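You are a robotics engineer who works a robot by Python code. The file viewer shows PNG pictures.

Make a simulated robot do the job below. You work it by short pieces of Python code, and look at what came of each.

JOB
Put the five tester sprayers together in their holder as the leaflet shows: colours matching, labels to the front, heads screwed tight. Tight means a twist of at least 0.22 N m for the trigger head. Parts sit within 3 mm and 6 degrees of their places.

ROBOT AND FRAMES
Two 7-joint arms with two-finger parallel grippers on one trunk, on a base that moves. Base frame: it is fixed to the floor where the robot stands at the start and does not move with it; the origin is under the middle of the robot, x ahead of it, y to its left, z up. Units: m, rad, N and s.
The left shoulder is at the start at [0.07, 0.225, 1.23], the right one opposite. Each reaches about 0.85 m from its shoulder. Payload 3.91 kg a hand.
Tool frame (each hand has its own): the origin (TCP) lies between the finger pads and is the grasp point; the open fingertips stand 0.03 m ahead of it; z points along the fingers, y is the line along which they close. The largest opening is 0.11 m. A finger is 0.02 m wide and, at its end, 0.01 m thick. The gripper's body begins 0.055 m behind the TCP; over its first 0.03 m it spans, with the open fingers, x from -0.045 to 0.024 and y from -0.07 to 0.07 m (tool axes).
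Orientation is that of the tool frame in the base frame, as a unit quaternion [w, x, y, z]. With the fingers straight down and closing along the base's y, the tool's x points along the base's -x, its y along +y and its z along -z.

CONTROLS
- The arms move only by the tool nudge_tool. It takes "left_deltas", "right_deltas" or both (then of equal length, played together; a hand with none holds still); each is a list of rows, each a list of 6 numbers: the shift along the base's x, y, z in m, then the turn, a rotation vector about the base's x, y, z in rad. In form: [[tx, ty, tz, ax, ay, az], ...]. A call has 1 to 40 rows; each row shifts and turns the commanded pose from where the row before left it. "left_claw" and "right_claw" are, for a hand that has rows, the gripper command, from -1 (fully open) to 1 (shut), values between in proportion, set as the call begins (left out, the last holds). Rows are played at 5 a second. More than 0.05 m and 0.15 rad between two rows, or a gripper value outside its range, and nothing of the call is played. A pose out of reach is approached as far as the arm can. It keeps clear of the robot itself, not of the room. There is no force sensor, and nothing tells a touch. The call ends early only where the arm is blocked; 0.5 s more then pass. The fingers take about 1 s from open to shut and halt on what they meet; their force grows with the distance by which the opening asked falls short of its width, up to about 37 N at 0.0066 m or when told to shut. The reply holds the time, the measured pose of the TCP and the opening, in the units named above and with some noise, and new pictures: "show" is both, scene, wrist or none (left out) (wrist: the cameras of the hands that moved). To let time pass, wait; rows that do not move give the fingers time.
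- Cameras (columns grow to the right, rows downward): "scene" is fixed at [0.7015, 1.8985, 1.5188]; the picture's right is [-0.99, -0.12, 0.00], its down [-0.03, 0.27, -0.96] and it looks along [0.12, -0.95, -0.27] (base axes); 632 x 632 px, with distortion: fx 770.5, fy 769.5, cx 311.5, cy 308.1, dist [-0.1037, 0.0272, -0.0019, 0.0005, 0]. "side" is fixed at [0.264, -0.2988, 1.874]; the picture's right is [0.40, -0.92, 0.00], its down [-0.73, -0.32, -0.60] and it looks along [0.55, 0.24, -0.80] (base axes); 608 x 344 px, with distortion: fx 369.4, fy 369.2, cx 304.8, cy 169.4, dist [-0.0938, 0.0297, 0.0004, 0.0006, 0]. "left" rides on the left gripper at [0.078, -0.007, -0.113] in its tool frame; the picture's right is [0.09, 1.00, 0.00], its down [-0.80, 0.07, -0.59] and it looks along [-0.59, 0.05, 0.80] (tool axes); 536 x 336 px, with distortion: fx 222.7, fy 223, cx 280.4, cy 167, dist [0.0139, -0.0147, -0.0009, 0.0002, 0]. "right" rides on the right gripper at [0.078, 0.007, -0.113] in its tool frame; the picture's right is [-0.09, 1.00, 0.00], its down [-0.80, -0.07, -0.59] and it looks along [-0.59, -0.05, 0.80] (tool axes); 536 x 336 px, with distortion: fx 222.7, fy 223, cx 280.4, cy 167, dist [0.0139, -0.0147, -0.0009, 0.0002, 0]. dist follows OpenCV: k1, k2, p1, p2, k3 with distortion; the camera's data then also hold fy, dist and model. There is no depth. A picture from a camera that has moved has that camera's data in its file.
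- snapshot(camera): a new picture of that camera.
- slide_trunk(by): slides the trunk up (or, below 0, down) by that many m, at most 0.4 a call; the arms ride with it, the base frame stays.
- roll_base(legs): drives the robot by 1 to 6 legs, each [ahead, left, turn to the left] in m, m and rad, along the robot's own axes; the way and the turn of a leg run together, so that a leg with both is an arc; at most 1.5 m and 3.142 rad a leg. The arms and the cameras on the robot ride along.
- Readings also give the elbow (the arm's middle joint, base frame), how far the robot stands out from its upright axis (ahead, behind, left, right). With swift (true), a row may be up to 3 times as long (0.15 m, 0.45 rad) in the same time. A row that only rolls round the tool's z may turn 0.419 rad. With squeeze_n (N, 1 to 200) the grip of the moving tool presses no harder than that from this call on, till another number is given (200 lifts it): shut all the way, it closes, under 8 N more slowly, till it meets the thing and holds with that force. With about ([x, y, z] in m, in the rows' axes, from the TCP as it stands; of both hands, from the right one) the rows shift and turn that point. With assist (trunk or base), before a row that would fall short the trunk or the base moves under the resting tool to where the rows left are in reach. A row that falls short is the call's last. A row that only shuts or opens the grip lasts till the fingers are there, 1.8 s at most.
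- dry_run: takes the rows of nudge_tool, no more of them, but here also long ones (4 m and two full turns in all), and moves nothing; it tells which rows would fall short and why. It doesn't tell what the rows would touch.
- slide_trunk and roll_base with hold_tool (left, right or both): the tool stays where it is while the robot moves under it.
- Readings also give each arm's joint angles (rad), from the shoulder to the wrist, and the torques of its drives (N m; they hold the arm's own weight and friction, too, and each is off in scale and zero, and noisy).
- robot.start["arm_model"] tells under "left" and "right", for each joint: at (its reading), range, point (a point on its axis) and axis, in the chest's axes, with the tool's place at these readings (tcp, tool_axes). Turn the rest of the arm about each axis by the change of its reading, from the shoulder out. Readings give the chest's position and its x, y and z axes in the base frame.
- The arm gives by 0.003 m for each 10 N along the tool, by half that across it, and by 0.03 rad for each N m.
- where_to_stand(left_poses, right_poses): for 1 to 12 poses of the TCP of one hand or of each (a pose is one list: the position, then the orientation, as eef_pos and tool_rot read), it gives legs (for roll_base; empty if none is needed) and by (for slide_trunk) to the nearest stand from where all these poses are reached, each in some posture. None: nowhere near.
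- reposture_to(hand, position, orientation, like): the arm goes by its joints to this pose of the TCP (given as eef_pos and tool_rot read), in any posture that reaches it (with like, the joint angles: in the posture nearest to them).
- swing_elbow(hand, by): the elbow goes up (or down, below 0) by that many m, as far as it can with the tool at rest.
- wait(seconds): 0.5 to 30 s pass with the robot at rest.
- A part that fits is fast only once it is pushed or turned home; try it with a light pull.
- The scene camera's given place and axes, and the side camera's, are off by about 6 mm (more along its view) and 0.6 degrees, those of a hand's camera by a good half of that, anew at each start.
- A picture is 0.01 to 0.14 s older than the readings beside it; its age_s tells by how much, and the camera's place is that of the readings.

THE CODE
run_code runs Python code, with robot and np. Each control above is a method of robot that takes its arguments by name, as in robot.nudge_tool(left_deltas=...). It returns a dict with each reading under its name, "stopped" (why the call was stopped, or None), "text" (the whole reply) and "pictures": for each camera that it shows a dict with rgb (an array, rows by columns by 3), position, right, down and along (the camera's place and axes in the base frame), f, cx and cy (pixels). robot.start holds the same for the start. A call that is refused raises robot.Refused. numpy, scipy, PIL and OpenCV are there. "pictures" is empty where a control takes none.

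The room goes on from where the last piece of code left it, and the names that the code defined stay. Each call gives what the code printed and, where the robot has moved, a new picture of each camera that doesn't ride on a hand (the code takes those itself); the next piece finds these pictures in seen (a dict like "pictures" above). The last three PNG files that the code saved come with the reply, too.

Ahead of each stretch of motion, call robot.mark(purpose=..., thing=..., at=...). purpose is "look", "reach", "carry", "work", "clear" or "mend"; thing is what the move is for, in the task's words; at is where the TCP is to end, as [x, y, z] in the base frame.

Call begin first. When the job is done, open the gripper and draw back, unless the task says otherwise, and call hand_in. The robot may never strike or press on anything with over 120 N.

Request:
begin()

```text
The code runs in /workdir/runs/start0.
time: 0.0
left_eef_pos: [0.5056, 0.0746, 1.1629]
left_tool_rot: [0.001, 0.0, 1.0, 0.001]
left_finger_gap: 0.1098
left_joint angles: [2.306, 0.269, -2.0, 1.468, -1.461, 0.716, 2.655]
left_joint torques: [17.3, 1.74, 5.57, -6.92, 0.03, 0.08, -0.01]
left_elbow: [0.2962, 0.2862, 1.4213]
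right_eef_pos: [0.4056, -0.3124, 1.1833]
right_tool_rot: [0.0, -0.001, 1.0, 0.001]
right_finger_gap: 0.11
right_joint angles: [-0.155, 2.384, 0.466, 1.974, -1.381, 0.81, 2.321]
right_joint torques: [9.47, 6.6, 4.99, -7.54, -0.02, 0.0, 0.03]
right_elbow: [0.1219, -0.4247, 1.4482]
trunk travel left (down, up): [-0.725, 0.215]
robot x, y, heading: [-0.0004, -0.0013, -0.002]
stands out: [0.558, 0.265, 0.361, 0.507]
chest position: [0.0048, -0.0, 1.2304]
chest axes: [[1.0, 0.0, -0.0037], [0.0, 1.0, 0.0011], [0.0037, -0.0011, 1.0]]
at 0 s; pictures: scene, side
```

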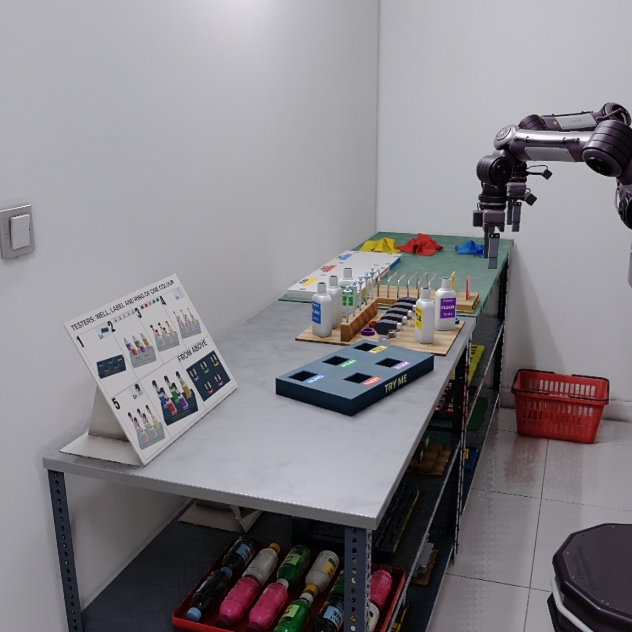

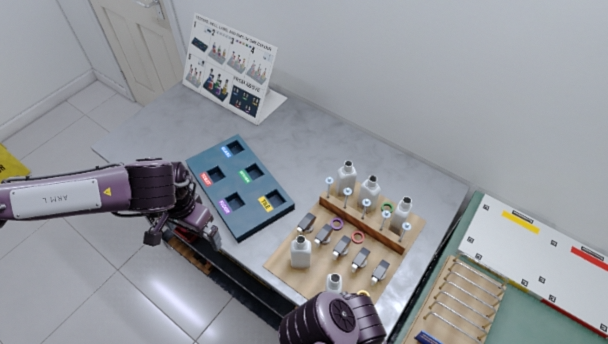

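```python
from PIL import Image
import cv2, json
print(robot.start.keys())
P={}
for c in ['scene','side','left','right']:
    r=robot.snapshot(camera=c); P[c]=r['pictures'][c]
    print(c,{k:v for k,v in P[c].items() if k!='rgb'})
def crop(p,box,s,name):
    im=p['rgb'] if isinstance(p,dict) else p
    x0,y0,x1,y1=box
    c=cv2.resize(np.ascontiguousarray(im[y0:y1,x0:x1]),None,fx=s,fy=s,interpolation=cv2.INTER_CUBIC)
    Image.fromarray(c).save(name)
crop(P['scene'],(50,260,250,480),5,'a.png')
crop(P['left'],(0,0,536,336),2,'b.png')
crop(P['right'],(0,0,536,336),2,'c.png')
print(robot.start['arm_model'])
```

```text
dict_keys(['stopped', 'text', 'time', 'left_eef_pos', 'left_tool_rot', 'left_finger_gap', 'left_joint angles', 'left_joint torques', 'left_elbow', 'right_eef_pos', 'right_tool_rot', 'right_finger_gap', 'right_joint angles', 'right_joint torques', 'right_elbow', 'trunk travel left (down, up)', 'robot x, y, heading', 'stands out', 'chest position', 'chest axes', 'pictures', 'arm_model'])
scene {'position': array([0.7015, 1.8985, 1.5188]), 'right': array([-0.9923, -0.124 ,  0.    ]), 'down': array([-0.034 ,  0.272 , -0.9617]), 'along': array([ 0.1193, -0.9543, -0.2741]), 'f': 770.5, 'cx': 311.5, 'cy': 308.1, 'fy': 769.5, 'dist': array([-0.1037,  0.0272, -0.0019,  0.0005,  0.    ]), 'model': 'radial', 'age_s': 0.108}
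side {'position': array([ 0.264 , -0.2988,  1.874 ]), 'right': array([ 0.4012, -0.916 ,  0.    ]), 'down': array([-0.7296, -0.3196, -0.6046]), 'along': array([ 0.5538,  0.2426, -0.7965]), 'f': 369.4, 'cx': 304.8, 'cy': 169.4, 'fy': 369.2, 'dist': array([-0.0938,  0.0297,  0.0004,  0.0006,  0.    ]), 'model': 'radial', 'age_s': 0.113}
left {'position': array([0.4291, 0.0673, 1.2758]), 'right': array([-0.0885,  0.996 ,  0.0028]), 'down': array([0.8021, 0.0695, 0.5931]), 'along': array([ 0.5906,  0.0547, -0.8051]), 'f': 222.7, 'cx': 280.4, 'cy': 167.0, 'fy': 223.0, 'dist': array([ 0.0139, -0.0147, -0.0009,  0.0002,  0.    ]), 'model': 'radial', 'age_s': 0.096}
right {'position': array([ 0.3273, -0.3054,  1.2963]), 'right': array([0.0893, 0.996 , 0.0011]), 'down': array([ 0.8012, -0.0726,  0.594 ]), 'along': array([ 0.5917, -0.0522, -0.8045]), 'f': 222.7, 'cx': 280.4, 'cy': 167.0, 'fy': 223.0, 'dist': array([ 0.0139, -0.0147, -0.0009,  0.0002,  0.    ]), 'model': 'radial', 'age_s': 0.113}
{'left': {'at': [2.30523, 0.26808, -2.0005, 1.46869, -1.46102, 0.71558, 2.65499], 'range': [[-1.15192, 2.96706], [-0.40143, 2.56563], [-2.56563, 2.56563], [0.03491, 2.51327], [-1.46608, 1.46608], [-2.00713, 2.00713], [-3.00197, 3.00197]], 'point': [[0.0654, 0.1563, 0.0003], [0.0654, 0.2263, 0.0002], [0.1296, 0.2502, 0.0586], [0.2885, 0.2884, 0.1919], [0.4525, 0.0547, 0.1828], [0.4964, 0.0776, 0.1264], [0.4968, 0.0775, 0.0714]], 'axis': [[0.0, -1.0, 0.0011], [-0.673, 0.0008, 0.7397], [-0.7132, -0.2656, -0.6487], [0.5302, 0.401, -0.7471], [-0.6628, -0.3536, -0.6601], [-0.4675, 0.884, -0.004], [-0.0067, 0.001, 1.0]], 'slides': [False, False, False, False, False, False, False], 'tcp': [0.4977, 0.0774, -0.0636], 'tool_axes': [[-1.0, 0.0001, -0.0067], [0.0001, 1.0, -0.001], [0.0067, -0.001, -1.0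]]}, 'right': {'at': [-0.15603, 2.38395, 0.46688, 1.97309, -1.38125, 0.81001, 2.32129], 'range': [[-1.15192, 2.96706], [-0.40143, 2.56563], [-2.56563, 2.56563], [0.03491, 2.51327], [-1.46608, 1.46608], [-2.00713, 2.00713], [-3.00197, 3.00197]], 'point': [[0.0654, -0.1537, 0.0006], [0.0654, -0.2237, 0.0007], [0.0753, -0.2855, 0.0654], [0.1171, -0.4231, 0.2197], [0.3578, -0.2708, 0.1986], [0.3952, -0.3105, 0.1472], [0.3956, -0.3106, 0.0922]], 'axis': [[0.0, -1.0, 0.0011], [-0.9884, 0.0002, 0.1517], [0.1102, -0.6865, 0.7188], [-0.3518, 0.6494, 0.6742], [0.4654, -0.5036, 0.7279], [0.7314, 0.6819, 0.0041], [0.0066, -0.001, -1.0]], 'slides': [False, False, False, False, False, False, False], 'tcp': [0.3965, -0.3107, -0.0428], 'tool_axes': [[-1.0, 0.0001, -0.0066], [0.0001, 1.0, -0.001], [0.0066, -0.001, -1.0]]}}
at 0 s; pictures: a.png, b.png, c.png
```

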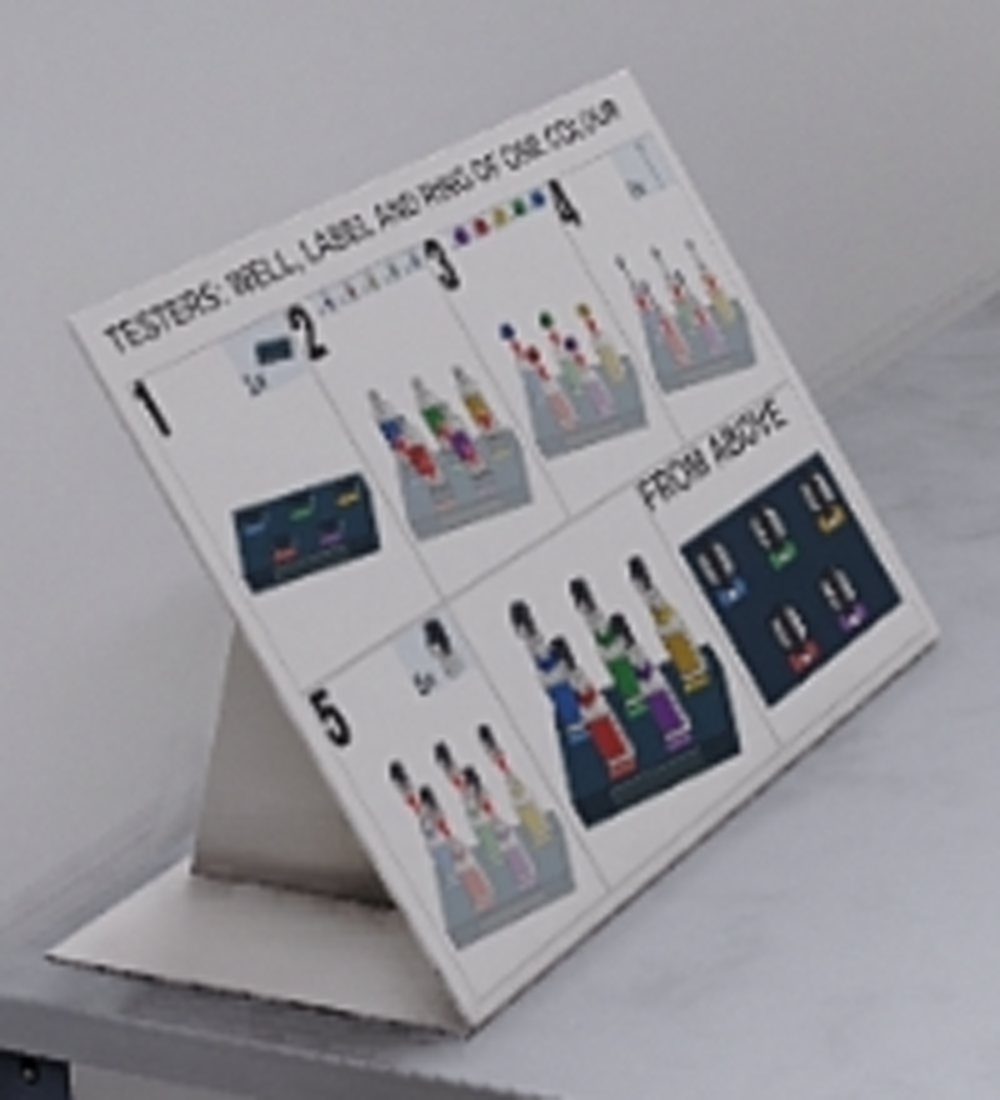

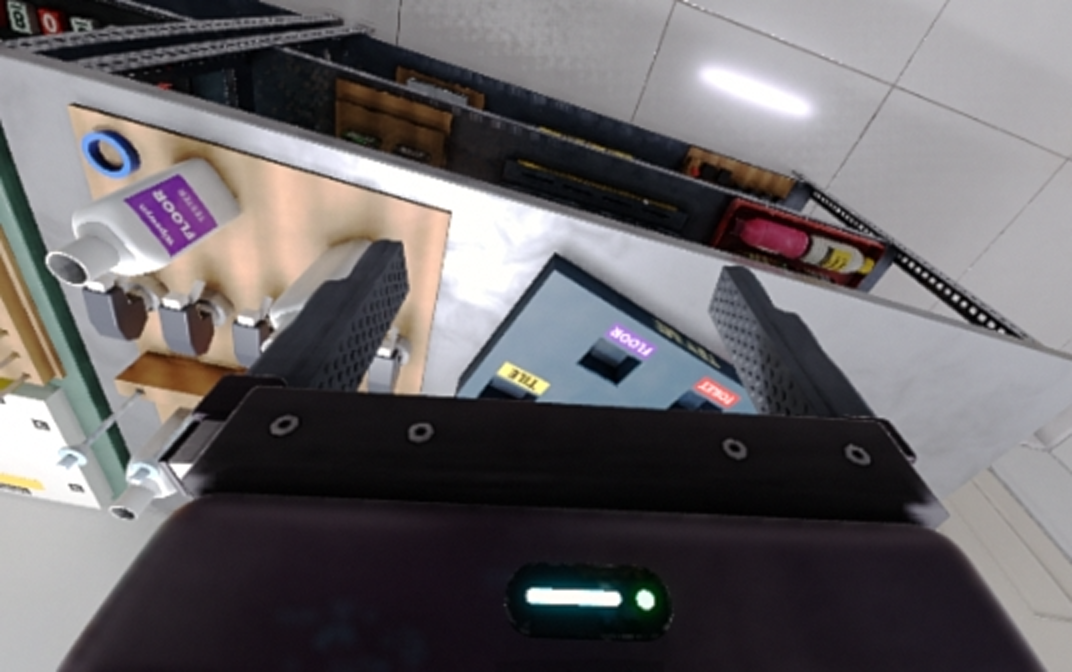

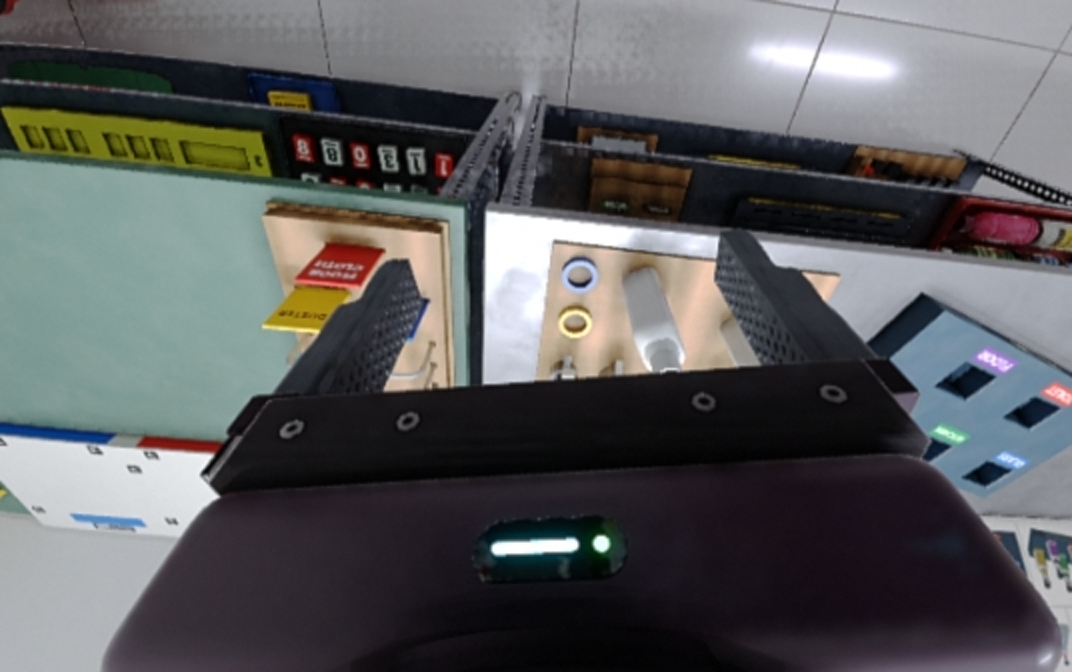

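```python
def avg(c,n=8):
    ims=[]
    for i in range(n):
        p=robot.snapshot(camera=c)['pictures'][c]; ims.append(p['rgb'].astype(np.float32))
    p=dict(p); p['rgb']=np.clip(np.mean(ims,0)+.5,0,255).astype(np.uint8); return p
S0=avg('scene');D0=avg('side')
crop(S0,(265,240,495,430),6,'a.png')
crop(D0,(255,145,435,320),7,'b.png')
crop(D0,(170,5,300,135),9,'c.png')
```

```text
at 0 s; pictures: a.png, b.png, c.png
```

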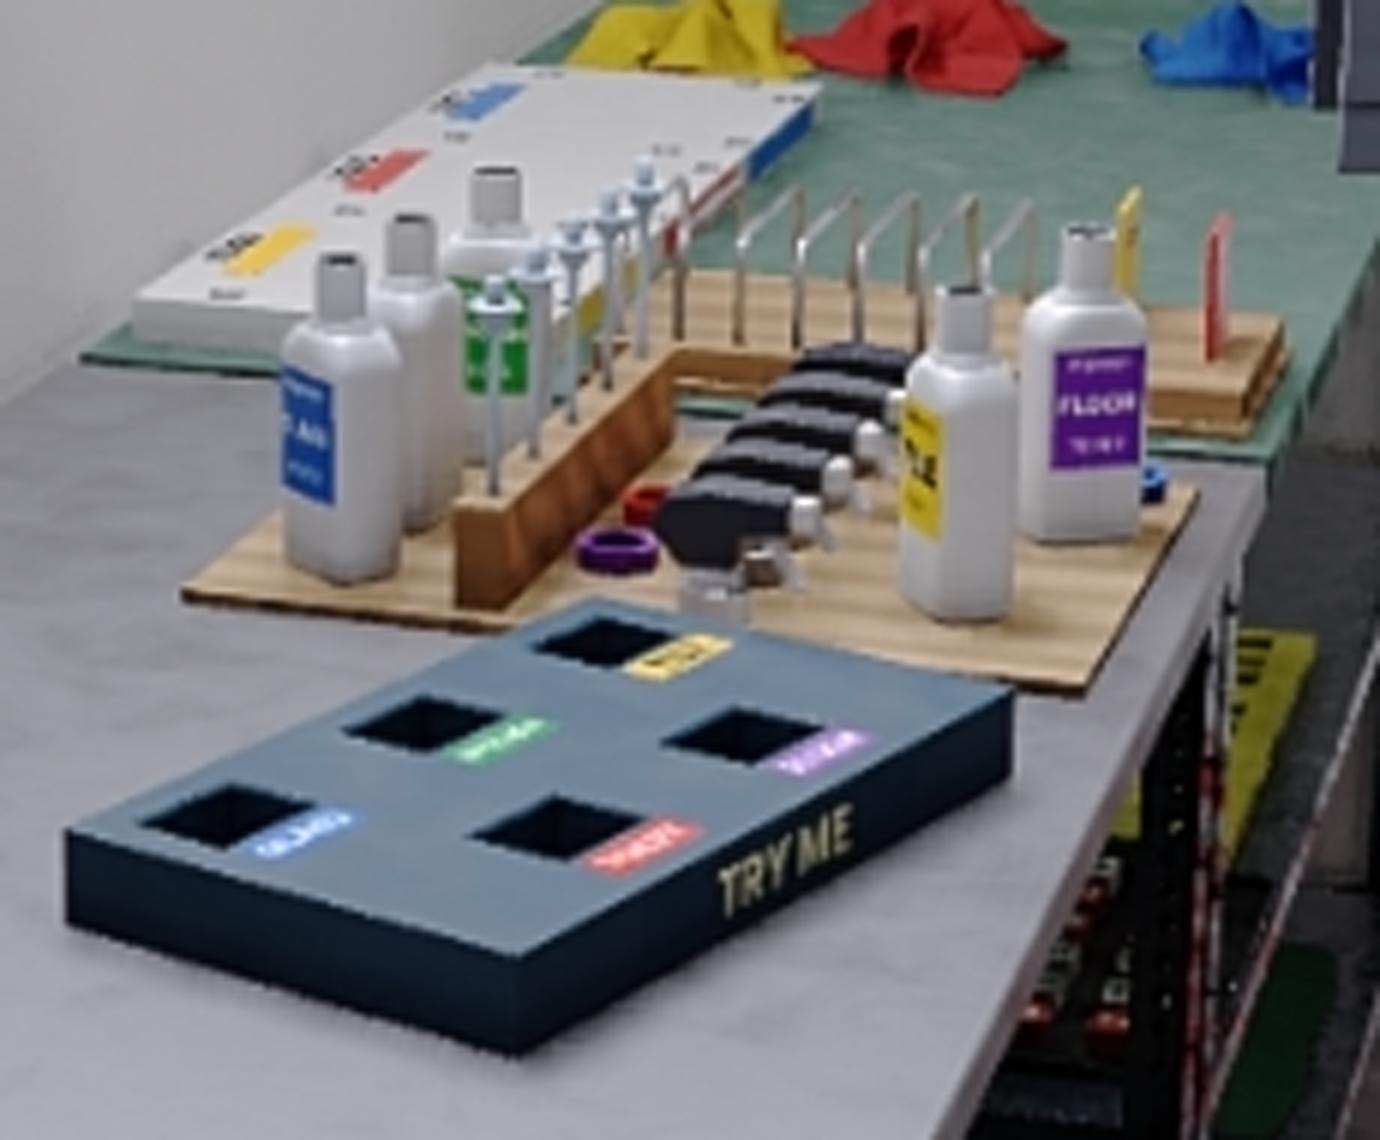

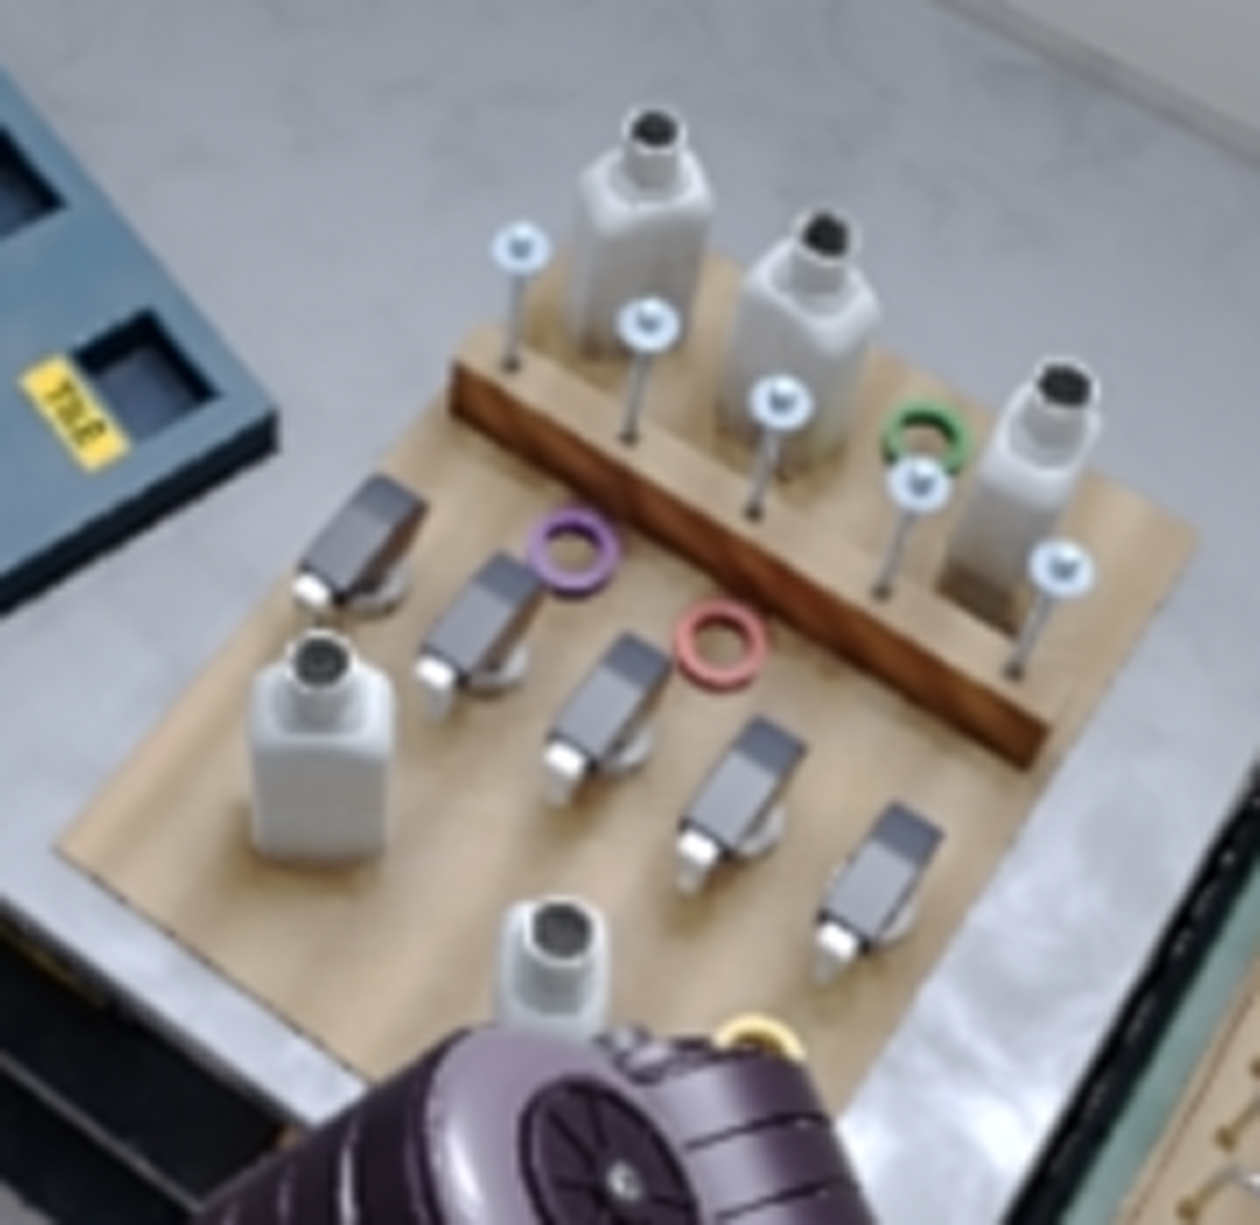

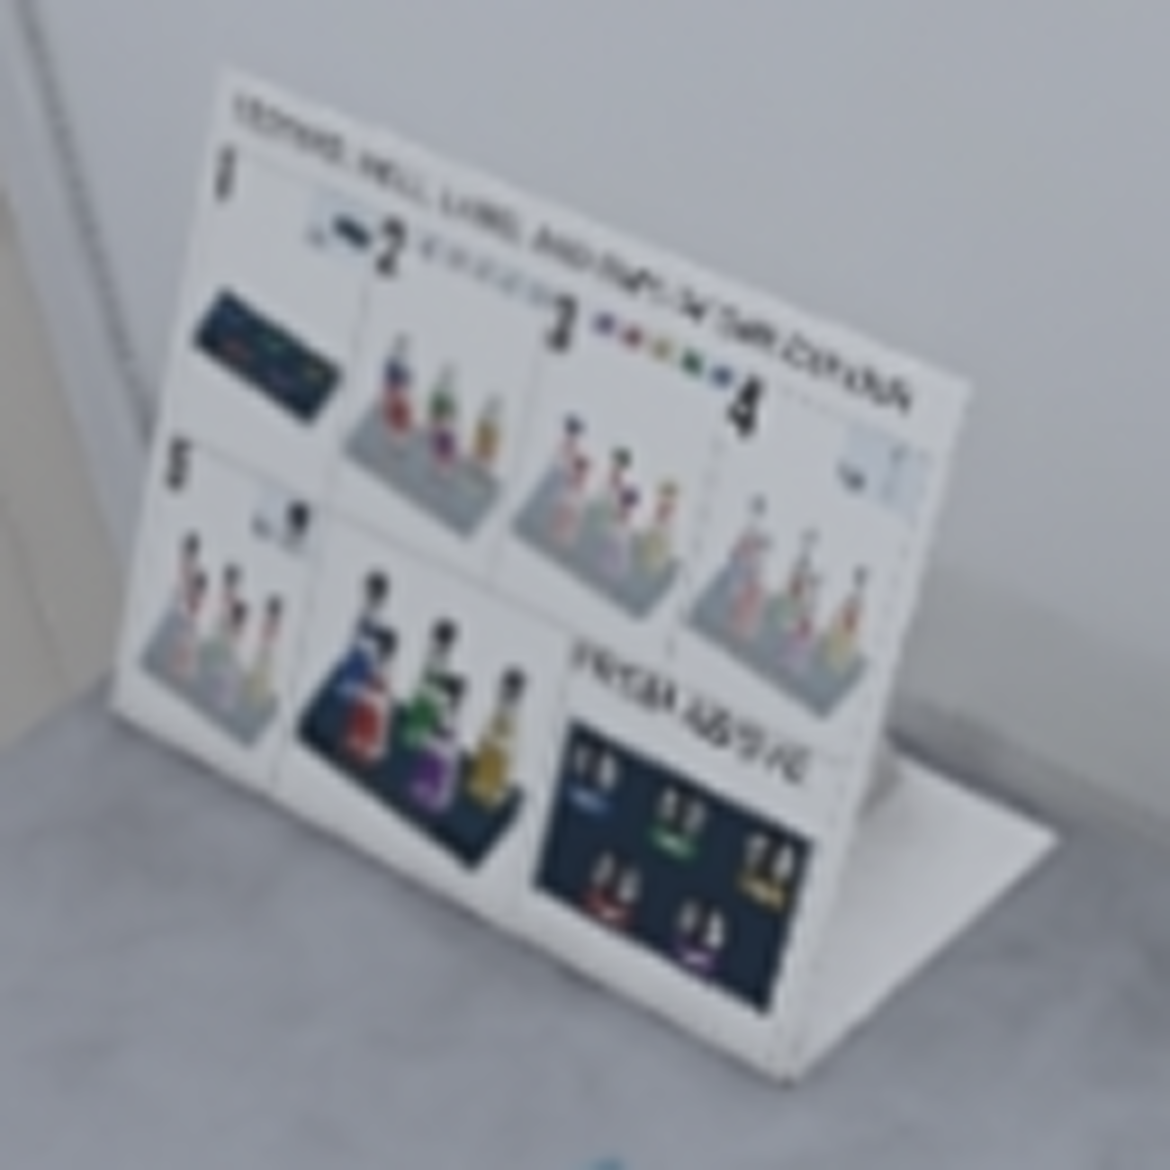

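```python
src=np.float32([[50+68/5,260+318/5],[50+627/5,260+68/5],[50+938/5,260+640/5],[50+472/5,260+1030/5]])-0.4
dst=np.float32([[0,0],[1400,0],[1400,1000],[0,1000]])
H=cv2.getPerspectiveTransform(src,dst)
Image.fromarray(cv2.warpPerspective(S0['rgb'],H,(1400,1000),flags=cv2.INTER_LANCZOS4)).save('a.png')
from scipy.spatial.transform import Rotation as Rot
def KD(p):
    return np.array([[p['f'],0,p['cx']],[0,p.get('fy',p['f']),p['cy']],[0,0,1.]]),np.array(p['dist'],float)
def Rc(p):
    M=np.array([p['right'],p['down'],p['along']],float)
    u,s,vt=np.linalg.svd(M); return u@vt
def ray(p,uv):
    K,d=KD(p)
    x=cv2.undistortPointsIter(np.array([[uv]],float),K,d,None,None,(3,50,1e-9))[0,0]
    v=Rc(p).T@np.array([x[0],x[1],1.]); return np.array(p['position'],float),v/np.linalg.norm(v)
def proj(p,X):
    K,d=KD(p); X=np.atleast_2d(np.array(X,float))
    Xc=(X-p['position'])@Rc(p).T
    uv=cv2.projectPoints(Xc,np.zeros(3),np.zeros(3),K,d)[0][:,0]
    return uv
def onz(p,uv,z):
    o,v=ray(p,uv); return o+v*(z-o[2])/v[2]
def tri(obs):
    A=np.zeros((3,3));b=np.zeros(3)
    for p,uv in obs:
        o,v=ray(p,uv);M=np.eye(3)-np.outer(v,v);A+=M;b+=M@o
    X=np.linalg.solve(A,b)
    return X,[np.round(proj(p,X)[0]-uv,1) for p,uv in obs]
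def cs(x,y,x0,y0,s): return np.array([x0+(x+.5)/s-.5,y0+(y+.5)/s-.5])
a=lambda x,y:cs(x,y,265,240,6); b=lambda x,y:cs(x,y,255,145,7)
np.set_printoptions(precision=4,suppress=True,linewidth=150)
for n,u,v in [('blue',(342,260),(654,128)),('red',(412,219),(825,234)),('green',(497,173),(1063,385)),('yellow',(963,290),(321,661)),('purple',(1088,231),(560,931)),
 ('t1',(496,283),(520,246)),('t2',(538,250),(648,321)),('t3',(575,218),(782,400)),('t4',(611,188),(919,482)),('t5',(645,160),(1063,567)),
 ('ringp',(618,542),(573,548)),('board',(1086,686),(55,848)),('holder',(598,598),(278,411))]:
    print(n,*tri([(S0,a(*u)),(D0,b(*v))]))
crop(D0,(175,125,305,250),9,'b.png')
```

```text
blue [ 0.9331 -0.1437  1.0086] [array([-1.5, -1.2]), array([-0.7,  1.7])]
red [ 0.909  -0.2272  1.0086] [array([-1.5, -1.2]), array([-0.7,  1.7])]
green [ 0.8773 -0.3367  1.0068] [array([-1.4, -1.1]), array([-0.8,  1.8])]
yellow [ 0.6505 -0.1153  1.0088] [array([-1.2, -0.6]), array([-0.7,  1.2])]
purple [ 0.5898 -0.233   1.0089] [array([-1. , -0.4]), array([-0.6,  1.1])]
t1 [ 0.8579 -0.1132  1.0059] [array([-0.8, -0.6]), array([-0.4,  0.9])]
t2 [ 0.8434 -0.1744  1.0066] [array([-0.8, -0.6]), array([-0.4,  0.9])]
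t3 [ 0.8296 -0.2358  1.0072] [array([-0.6, -0.4]), array([-0.3,  0.7])]
t4 [ 0.8154 -0.2965  1.0078] [array([-0.4, -0.3]), array([-0.2,  0.5])]
t5 [ 0.8015 -0.3577  1.0081] [array([-0.3, -0.2]), array([-0.1,  0.3])]
ringp [ 0.8055 -0.1651  0.8705] [array([-1.6, -0.9]), array([-0.8,  1.5])]
board [ 0.5944 -0.0173  0.8584] [array([-1.8, -0.7]), array([-0.9,  1.5])]
holder [ 0.807  -0.0224  0.8896] [array([-1.8, -1. ]), array([-0.8,  1.6])]
at 0 s; pictures: a.png, b.png
```

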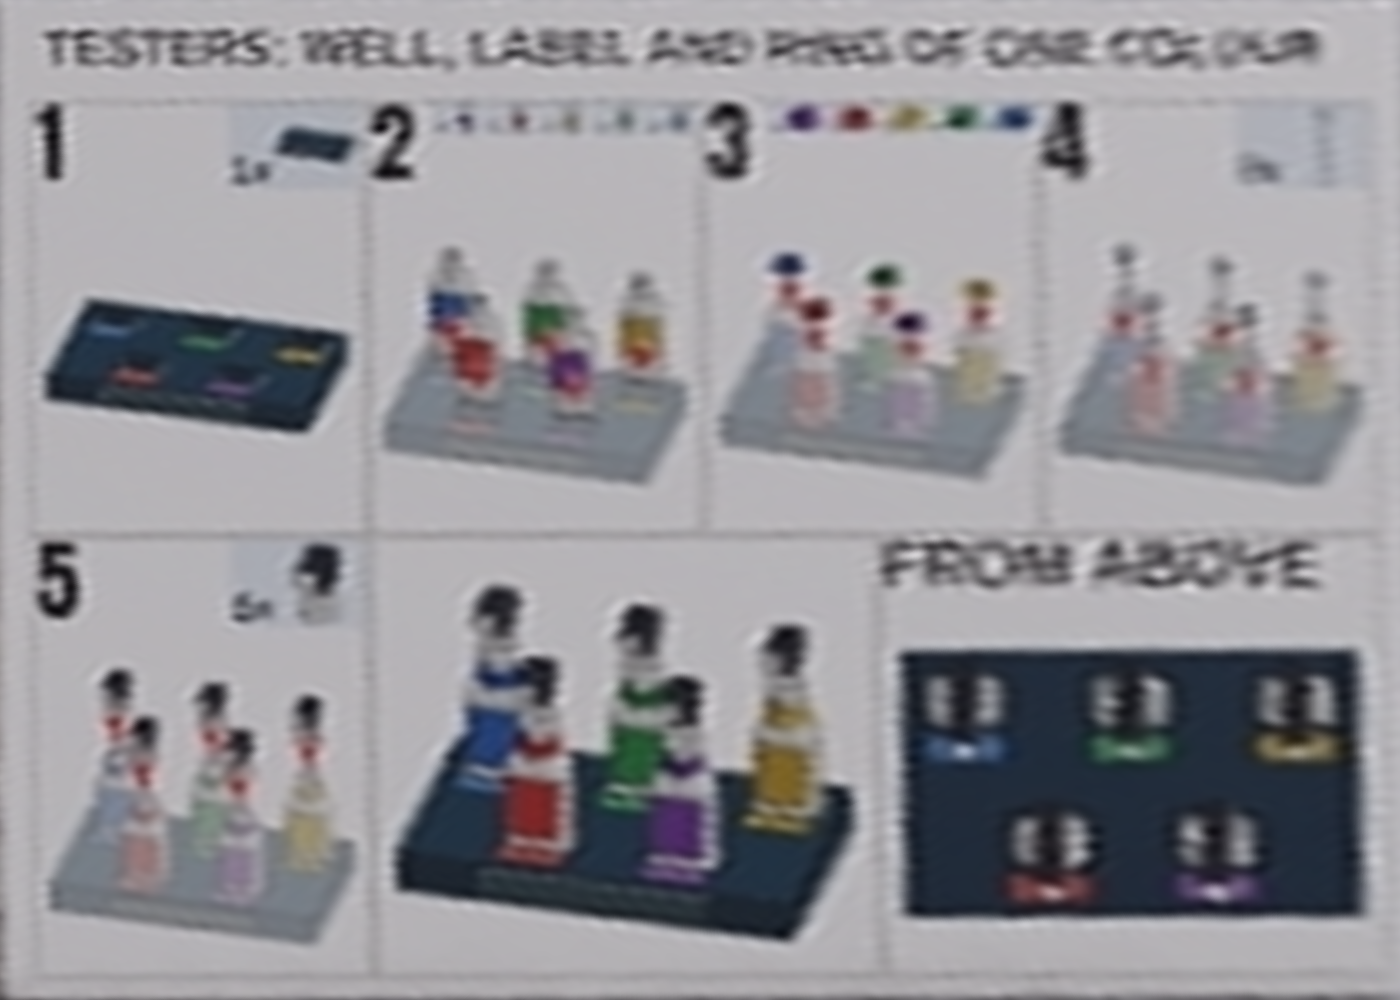

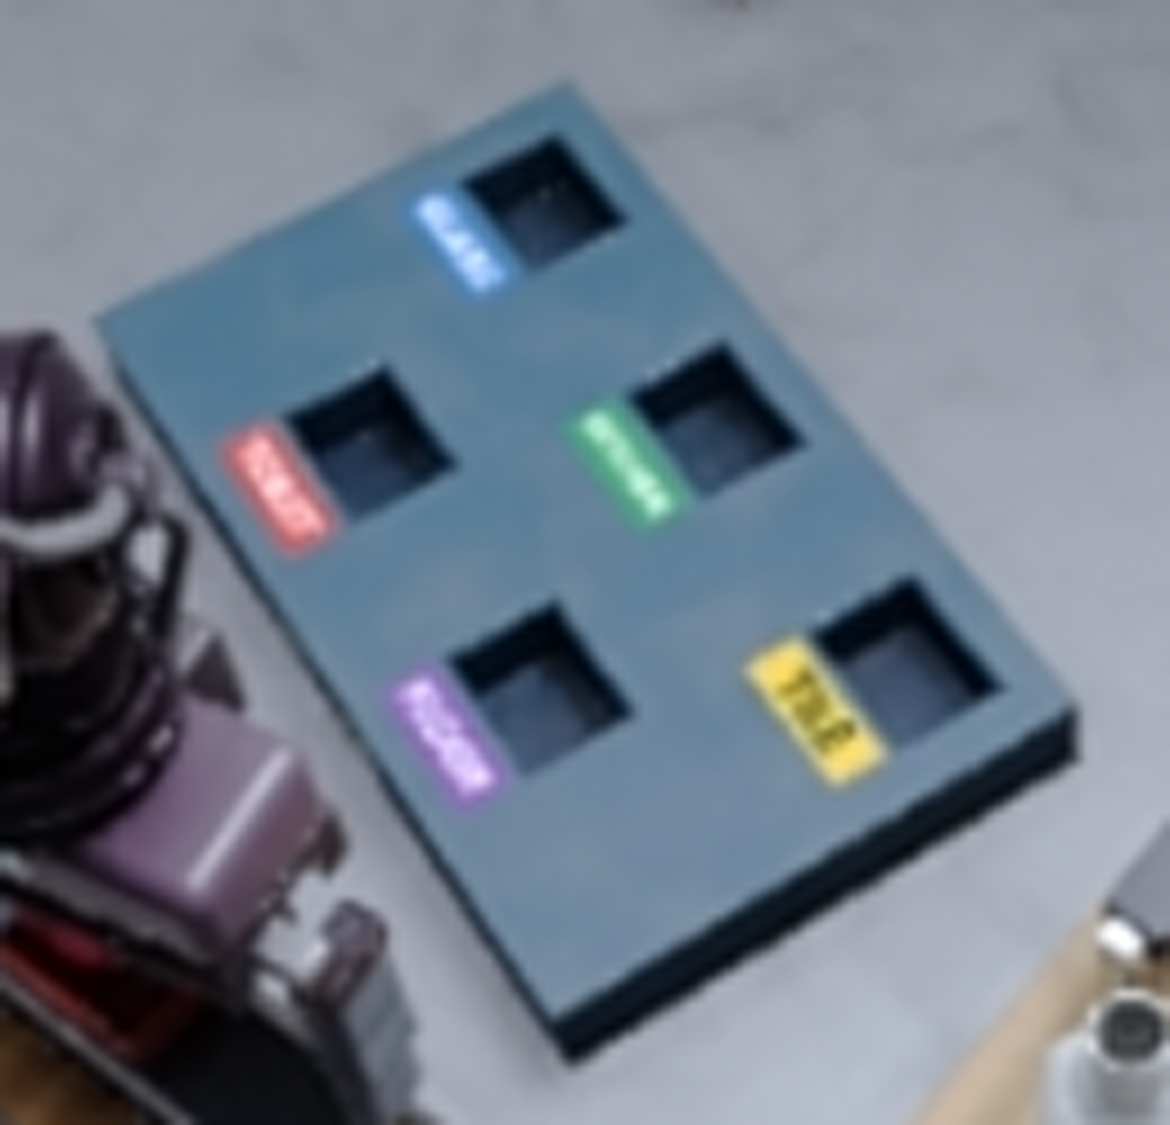

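```python
import time,os
print(os.cpu_count())
def avg(c,n=8):
    ims=[];ps=[];st=[]
    for i in range(n):
        r=robot.snapshot(camera=c);p=r['pictures'][c]; ims.append(p['rgb'].astype(np.float32)); ps.append(p); st.append(r)
    p=dict(p); p['rgb']=np.clip(np.mean(ims,0)+.5,0,255).astype(np.uint8); p['fl']=np.mean(ims,0)
    p['sd']=np.std([q['position'] for q in ps],0)
    for k in ['position','right','down','along']: p[k]=np.mean([q[k] for q in ps],0)
    p['cam']=c; p['st']=st
    return p
L0=avg('left',12);R0=avg('right',12);S0=avg('scene',12);D0=avg('side',12)
print(L0['sd'],L0['st'][0].keys())
print(L0['st'][0]['text'])
crop(L0,(0,30,240,270),5,'a.png')
crop(R0,(240,100,536,270),5,'b.png')
crop(S0,(455,100,632,290),6,'c.png')
```

```text
2
[0. 0. 0.] dict_keys(['stopped', 'text', 'taken', 'pictures'])
taken
at 0 s; pictures: a.png, b.png, c.png
```

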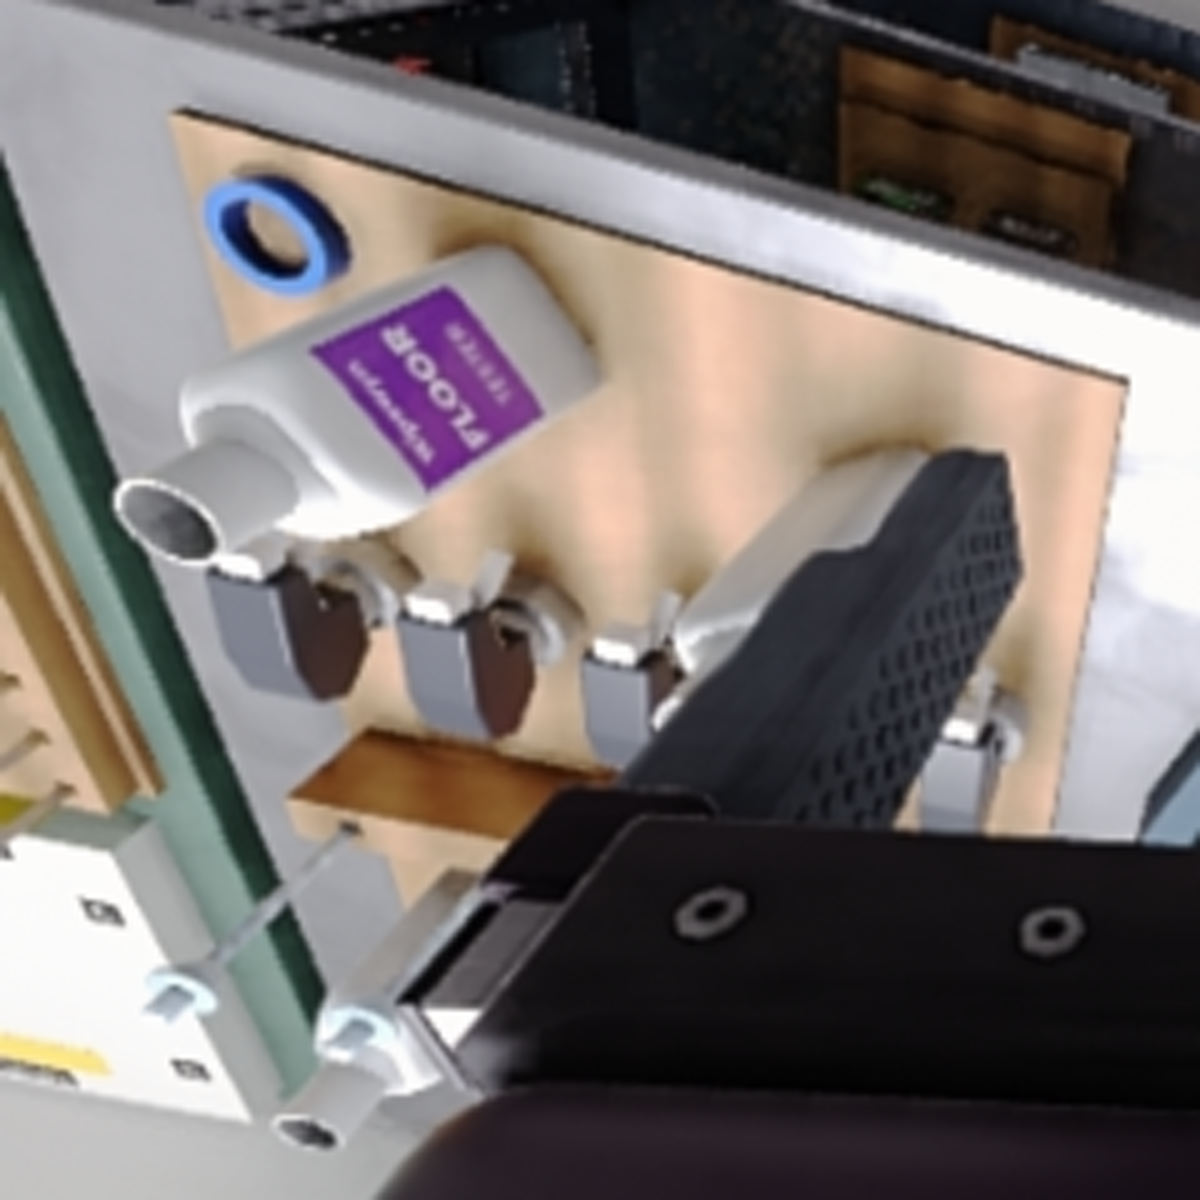

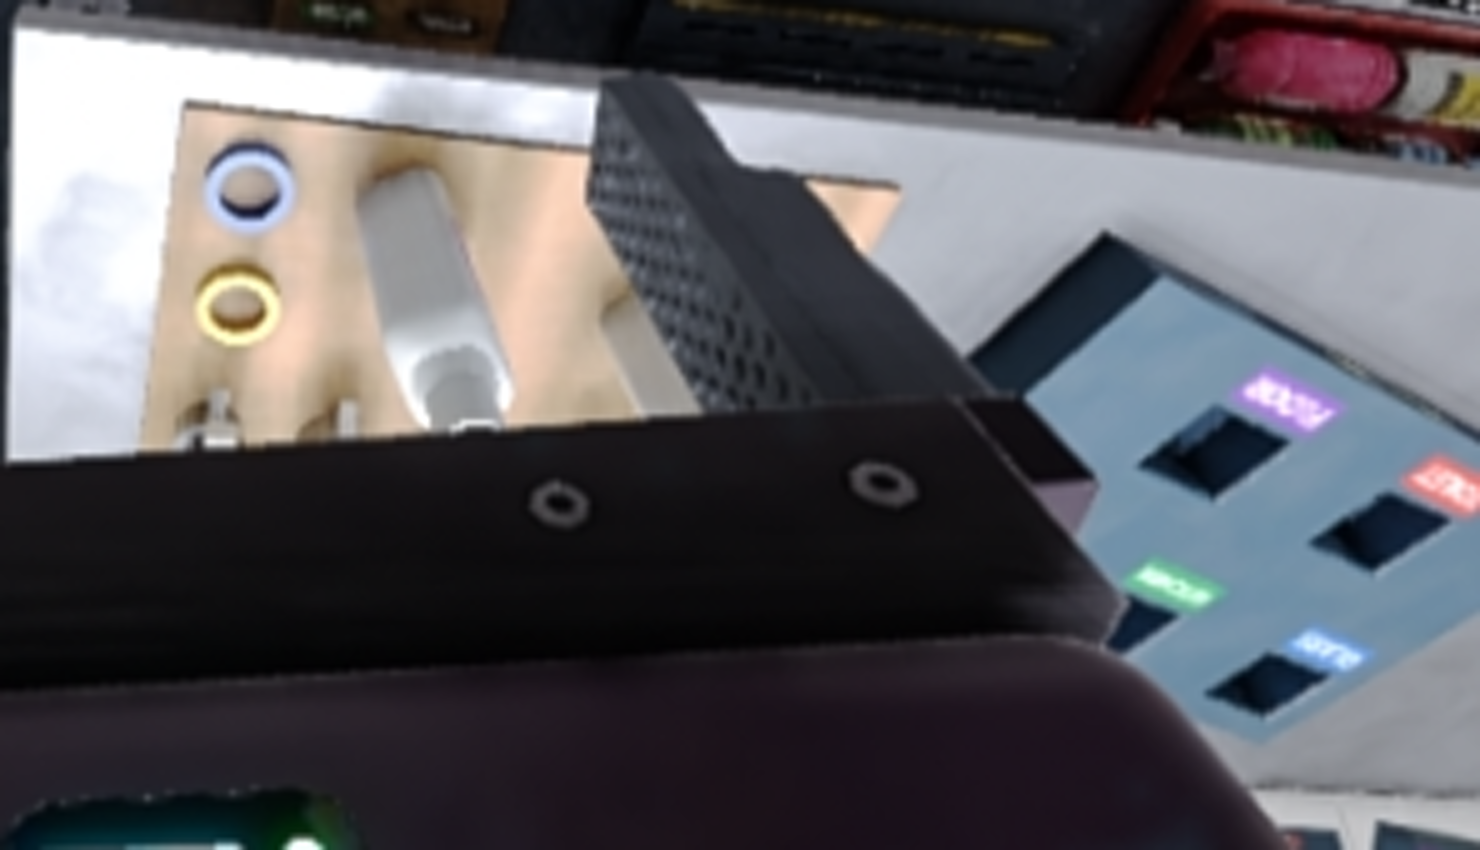

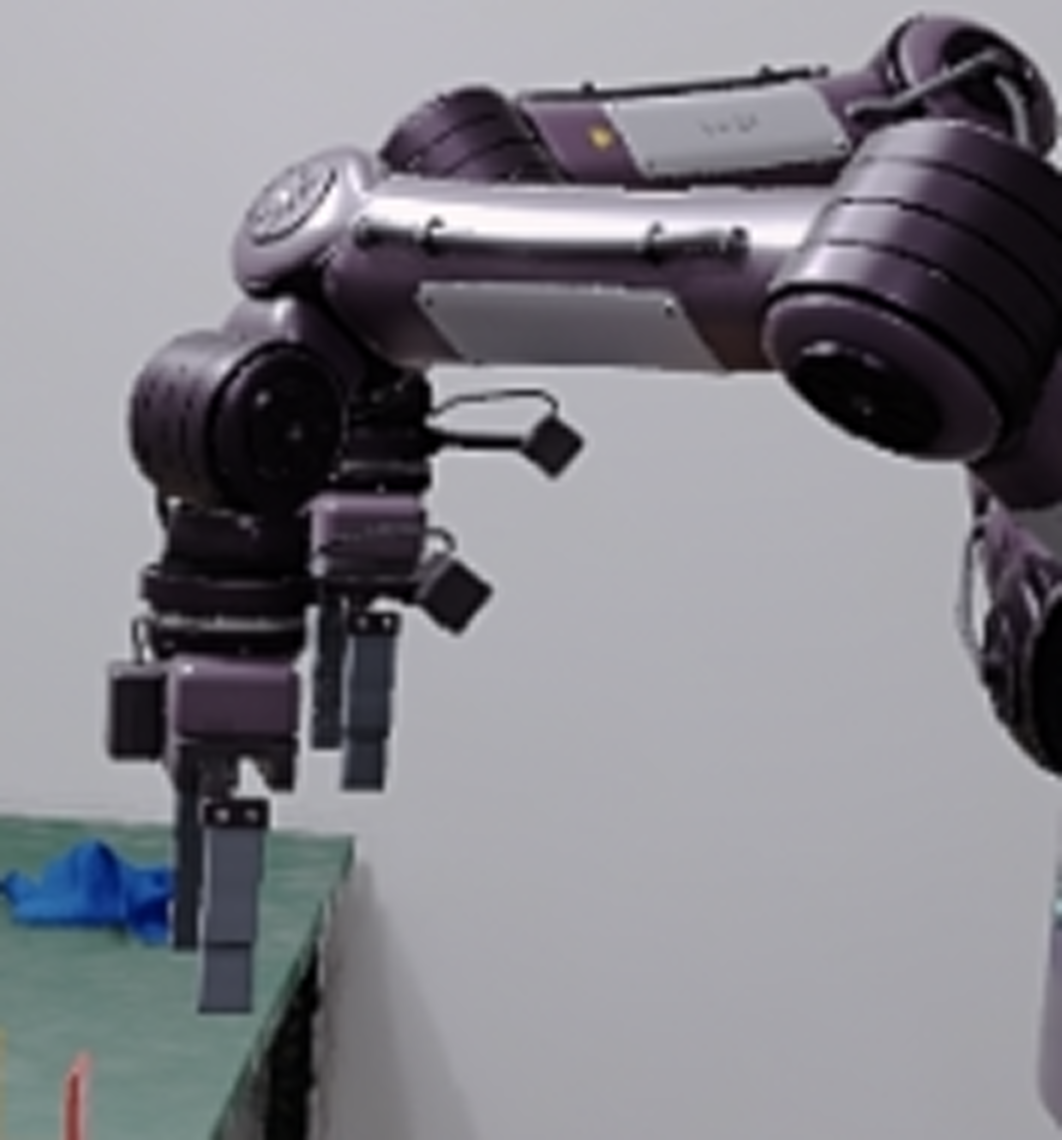

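```python
from scipy.optimize import least_squares
s=robot.start
def q2R(q): return Rot.from_quat([q[1],q[2],q[3],q[0]]).as_matrix()
def R2q(R):
    q=Rot.from_matrix(R).as_quat(); return [q[3],q[0],q[1],q[2]]
d9=lambda x,y:cs(x,y,175,125,9); l5=lambda x,y:cs(x,y,0,30,5); r5=lambda x,y:cs(x,y,240,100,5); s6=lambda x,y:cs(x,y,455,100,6); f2=lambda x,y:cs(x,y,0,0,2)
pts={
'hBL':dict(scene=a(66,833),side=d9(568,80),right=r5(1260,744)),
'hFL':dict(scene=a(520,957),side=d9(95,320)),
'hFR':dict(scene=a(1013,690),side=d9(563,1024),right=r5(1160,275)),
'hBR':dict(scene=a(598,598),side=d9(1076,708)),
'hFRb':dict(scene=a(1013,778),side=d9(572,1066),right=r5(1107,232),left=f2(556,253)),
'blue':dict(scene=a(342,260),side=b(654,128)),'red':dict(scene=a(412,219),side=b(825,234)),
'green':dict(scene=a(497,173),side=b(1063,385),left=l5(309,1131)),
'yellow':dict(scene=a(963,290),side=b(321,661)),
'purple':dict(scene=a(1088,231),side=b(560,931),left=l5(168,520)),
'bdFL':dict(scene=a(1086,686),side=b(55,848),left=l5(1128,384),right=r5(901,188)),
'bdFR':dict(scene=a(1198,487),left=l5(172,113),right=r5(184,104)),
'ringb':dict(left=l5(268,241),right=r5(249,191)),
'wP_BL':dict(side=d9(556,602),right=r5(1212,498),scene=a(661,742)),
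'wP_BR':dict(side=d9(634,713),right=r5(1137,464),scene=a(737,707)),
'wR_BL':dict(side=d9(384,367),right=r5(1372,571),scene=a(469,836)),
'wR_BR':dict(side=d9(458,462),right=r5(1308,541),scene=a(556,795)),
'wB_BL':dict(side=d9(556,137),right=r5(1262,716),scene=a(139,823)),
'wB_BR':dict(side=d9(627,217),right=r5(1204,692),scene=a(236,784)),
'rackFR':dict(side=b(1049,731),left=l5(287,800),scene=a(673,352)),
'hole5':dict(side=b(1015,669),left=l5(350,830)),
}
V0=dict(scene=S0,side=D0,left=L0,right=R0)
for n,o in pts.items():
    print(n,*tri([(V0[c],uv) for c,uv in o.items()]))
for h,im in (('left',L0),('right',R0)):
    R=q2R(s[h+'_tool_rot']);t=np.array(s[h+'_eef_pos'])
    F=np.array([[x,y,.03] for y in(-.065,-.055,.055,.065) for x in (-.01,.01)])@R.T+t
    print(h,s[h+'_tool_rot'],t,R.T@(im['position']-t));print(proj(im,F).T);print((proj(S0,F)-[455,100]).T*6+2.5)
crop(L0,(170,110,400,210),6,'a.png');crop(R0,(170,105,400,205),6,'b.png')
```

```text
hBL [0.9908 0.2878 0.8929] [array([-2.6, -2.5]), array([-1. ,  1.4]), array([-0.6, -0.8])]
hFL [0.811  0.3921 0.8922] [array([-2.7, -1.5]), array([-0.9,  1.6])]
hFR [0.6295 0.0827 0.8906] [array([-1.7, -0.9]), array([-1.3,  1.1]), array([-0.9, -0.2])]
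hBR [ 0.8069 -0.0219  0.8898] [array([-1.8, -1. ]), array([-0.8,  1.5])]
hFRb [0.6306 0.0838 0.8544] [array([-2.8, -1.7]), array([-0.6,  1.4]), array([-0.7,  0.1]), array([ 1.4, -1.6])]
blue [ 0.9331 -0.1437  1.0086] [array([-1.5, -1.2]), array([-0.7,  1.7])]
red [ 0.909  -0.2272  1.0086] [array([-1.5, -1.2]), array([-0.7,  1.7])]
green [ 0.8772 -0.3371  1.0121] [array([-1.3, -2.8]), array([-0.2,  0.8]), array([ 2.8, -3.6])]
yellow [ 0.6505 -0.1153  1.0088] [array([-1.2, -0.6]), array([-0.7,  1.2])]
purple [ 0.5901 -0.2355  1.0134] [array([-1.1, -2.2]), array([0.5, 0.7]), array([ 5.2, -3.2])]
bdFL [ 0.5954 -0.0197  0.8598] [array([-2.2, -1.5]), array([-0.1,  1.3]), array([ 1.8, -1.7]), array([-0.3,  0.2])]
bdFR [ 0.5256 -0.3332  0.8598] [array([-1.4, -1.8]), array([ 3.4, -2.9]), array([-1. , -0.1])]
ringb [ 0.5622 -0.3071  0.8799] [array([ 0.3, -1.8]), array([-0.2,  1.4])]
wP_BL [0.7712 0.1656 0.8922] [array([-1. ,  1.5]), array([-0.2, -0.1]), array([-2.1, -1.2])]
wP_BR [0.7427 0.1179 0.8917] [array([-1. ,  1.3]), array([-0.3, -0.4]), array([-2.1, -1.2])]
wR_BL [0.8374 0.2784 0.8924] [array([-0.9,  1.3]), array([-0.3,  0.1]), array([-1.9, -1.2])]
wR_BR [0.8089 0.2299 0.8926] [array([-1.2,  1.6]), array([-0.6,  0.1]), array([-2.3, -1.4])]
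wB_BL [0.9634 0.277  0.8926] [array([-0.9,  1.3]), array([-0.5, -0.4]), array([-2.1, -1.8])]
wB_BR [0.9346 0.2298 0.8934] [array([-1.3,  2. ]), array([-0.5, -0.3]), array([-2.9, -2.2])]
rackFR [ 0.7887 -0.3791  0.9107] [array([ 0.4, -0.3]), array([ 3. , -3.9]), array([-1.1, -2.5])]
hole5 [ 0.8031 -0.357   0.9229] [array([-0. , -0.4]), array([-0.2, -0.5])]
left [0.001, 0.0, 1.0, 0.001] [0.5056 0.0746 1.1629] [ 0.0763 -0.0071 -0.1131]
[[190.8315 186.4089 204.7362 201.4145 351.5468 359.42   364.4295 373.2458]
 [140.3865 114.5489 141.459  115.8057 152.5986 128.7346 153.5592 129.8375]]
[[162.5949 211.8327 164.7407 214.2293 189.8472 242.2709 192.2756 244.9834]
 [918.9123 920.3628 923.8378 925.2998 981.5201 983.1188 987.1045 988.7166]]
right [0.0, -0.001, 1.0, 0.001] [ 0.4056 -0.3124  1.1833] [ 0.0783  0.0074 -0.113 ]
[[197.1718 188.3797 209.943  202.0813 355.7698 358.9915 369.6082 373.9247]
 [155.296  131.945  154.3161 130.8194 142.9472 117.619  141.8519 116.335 ]]
[[302.1729 343.607  304.6182 346.2298 332.9512 376.6183 335.6647 379.5287]
 [722.6546 723.673  725.9553 726.9805 764.2221 765.3266 767.8893 769.0015]]
at 0 s; pictures: a.png, b.png
```

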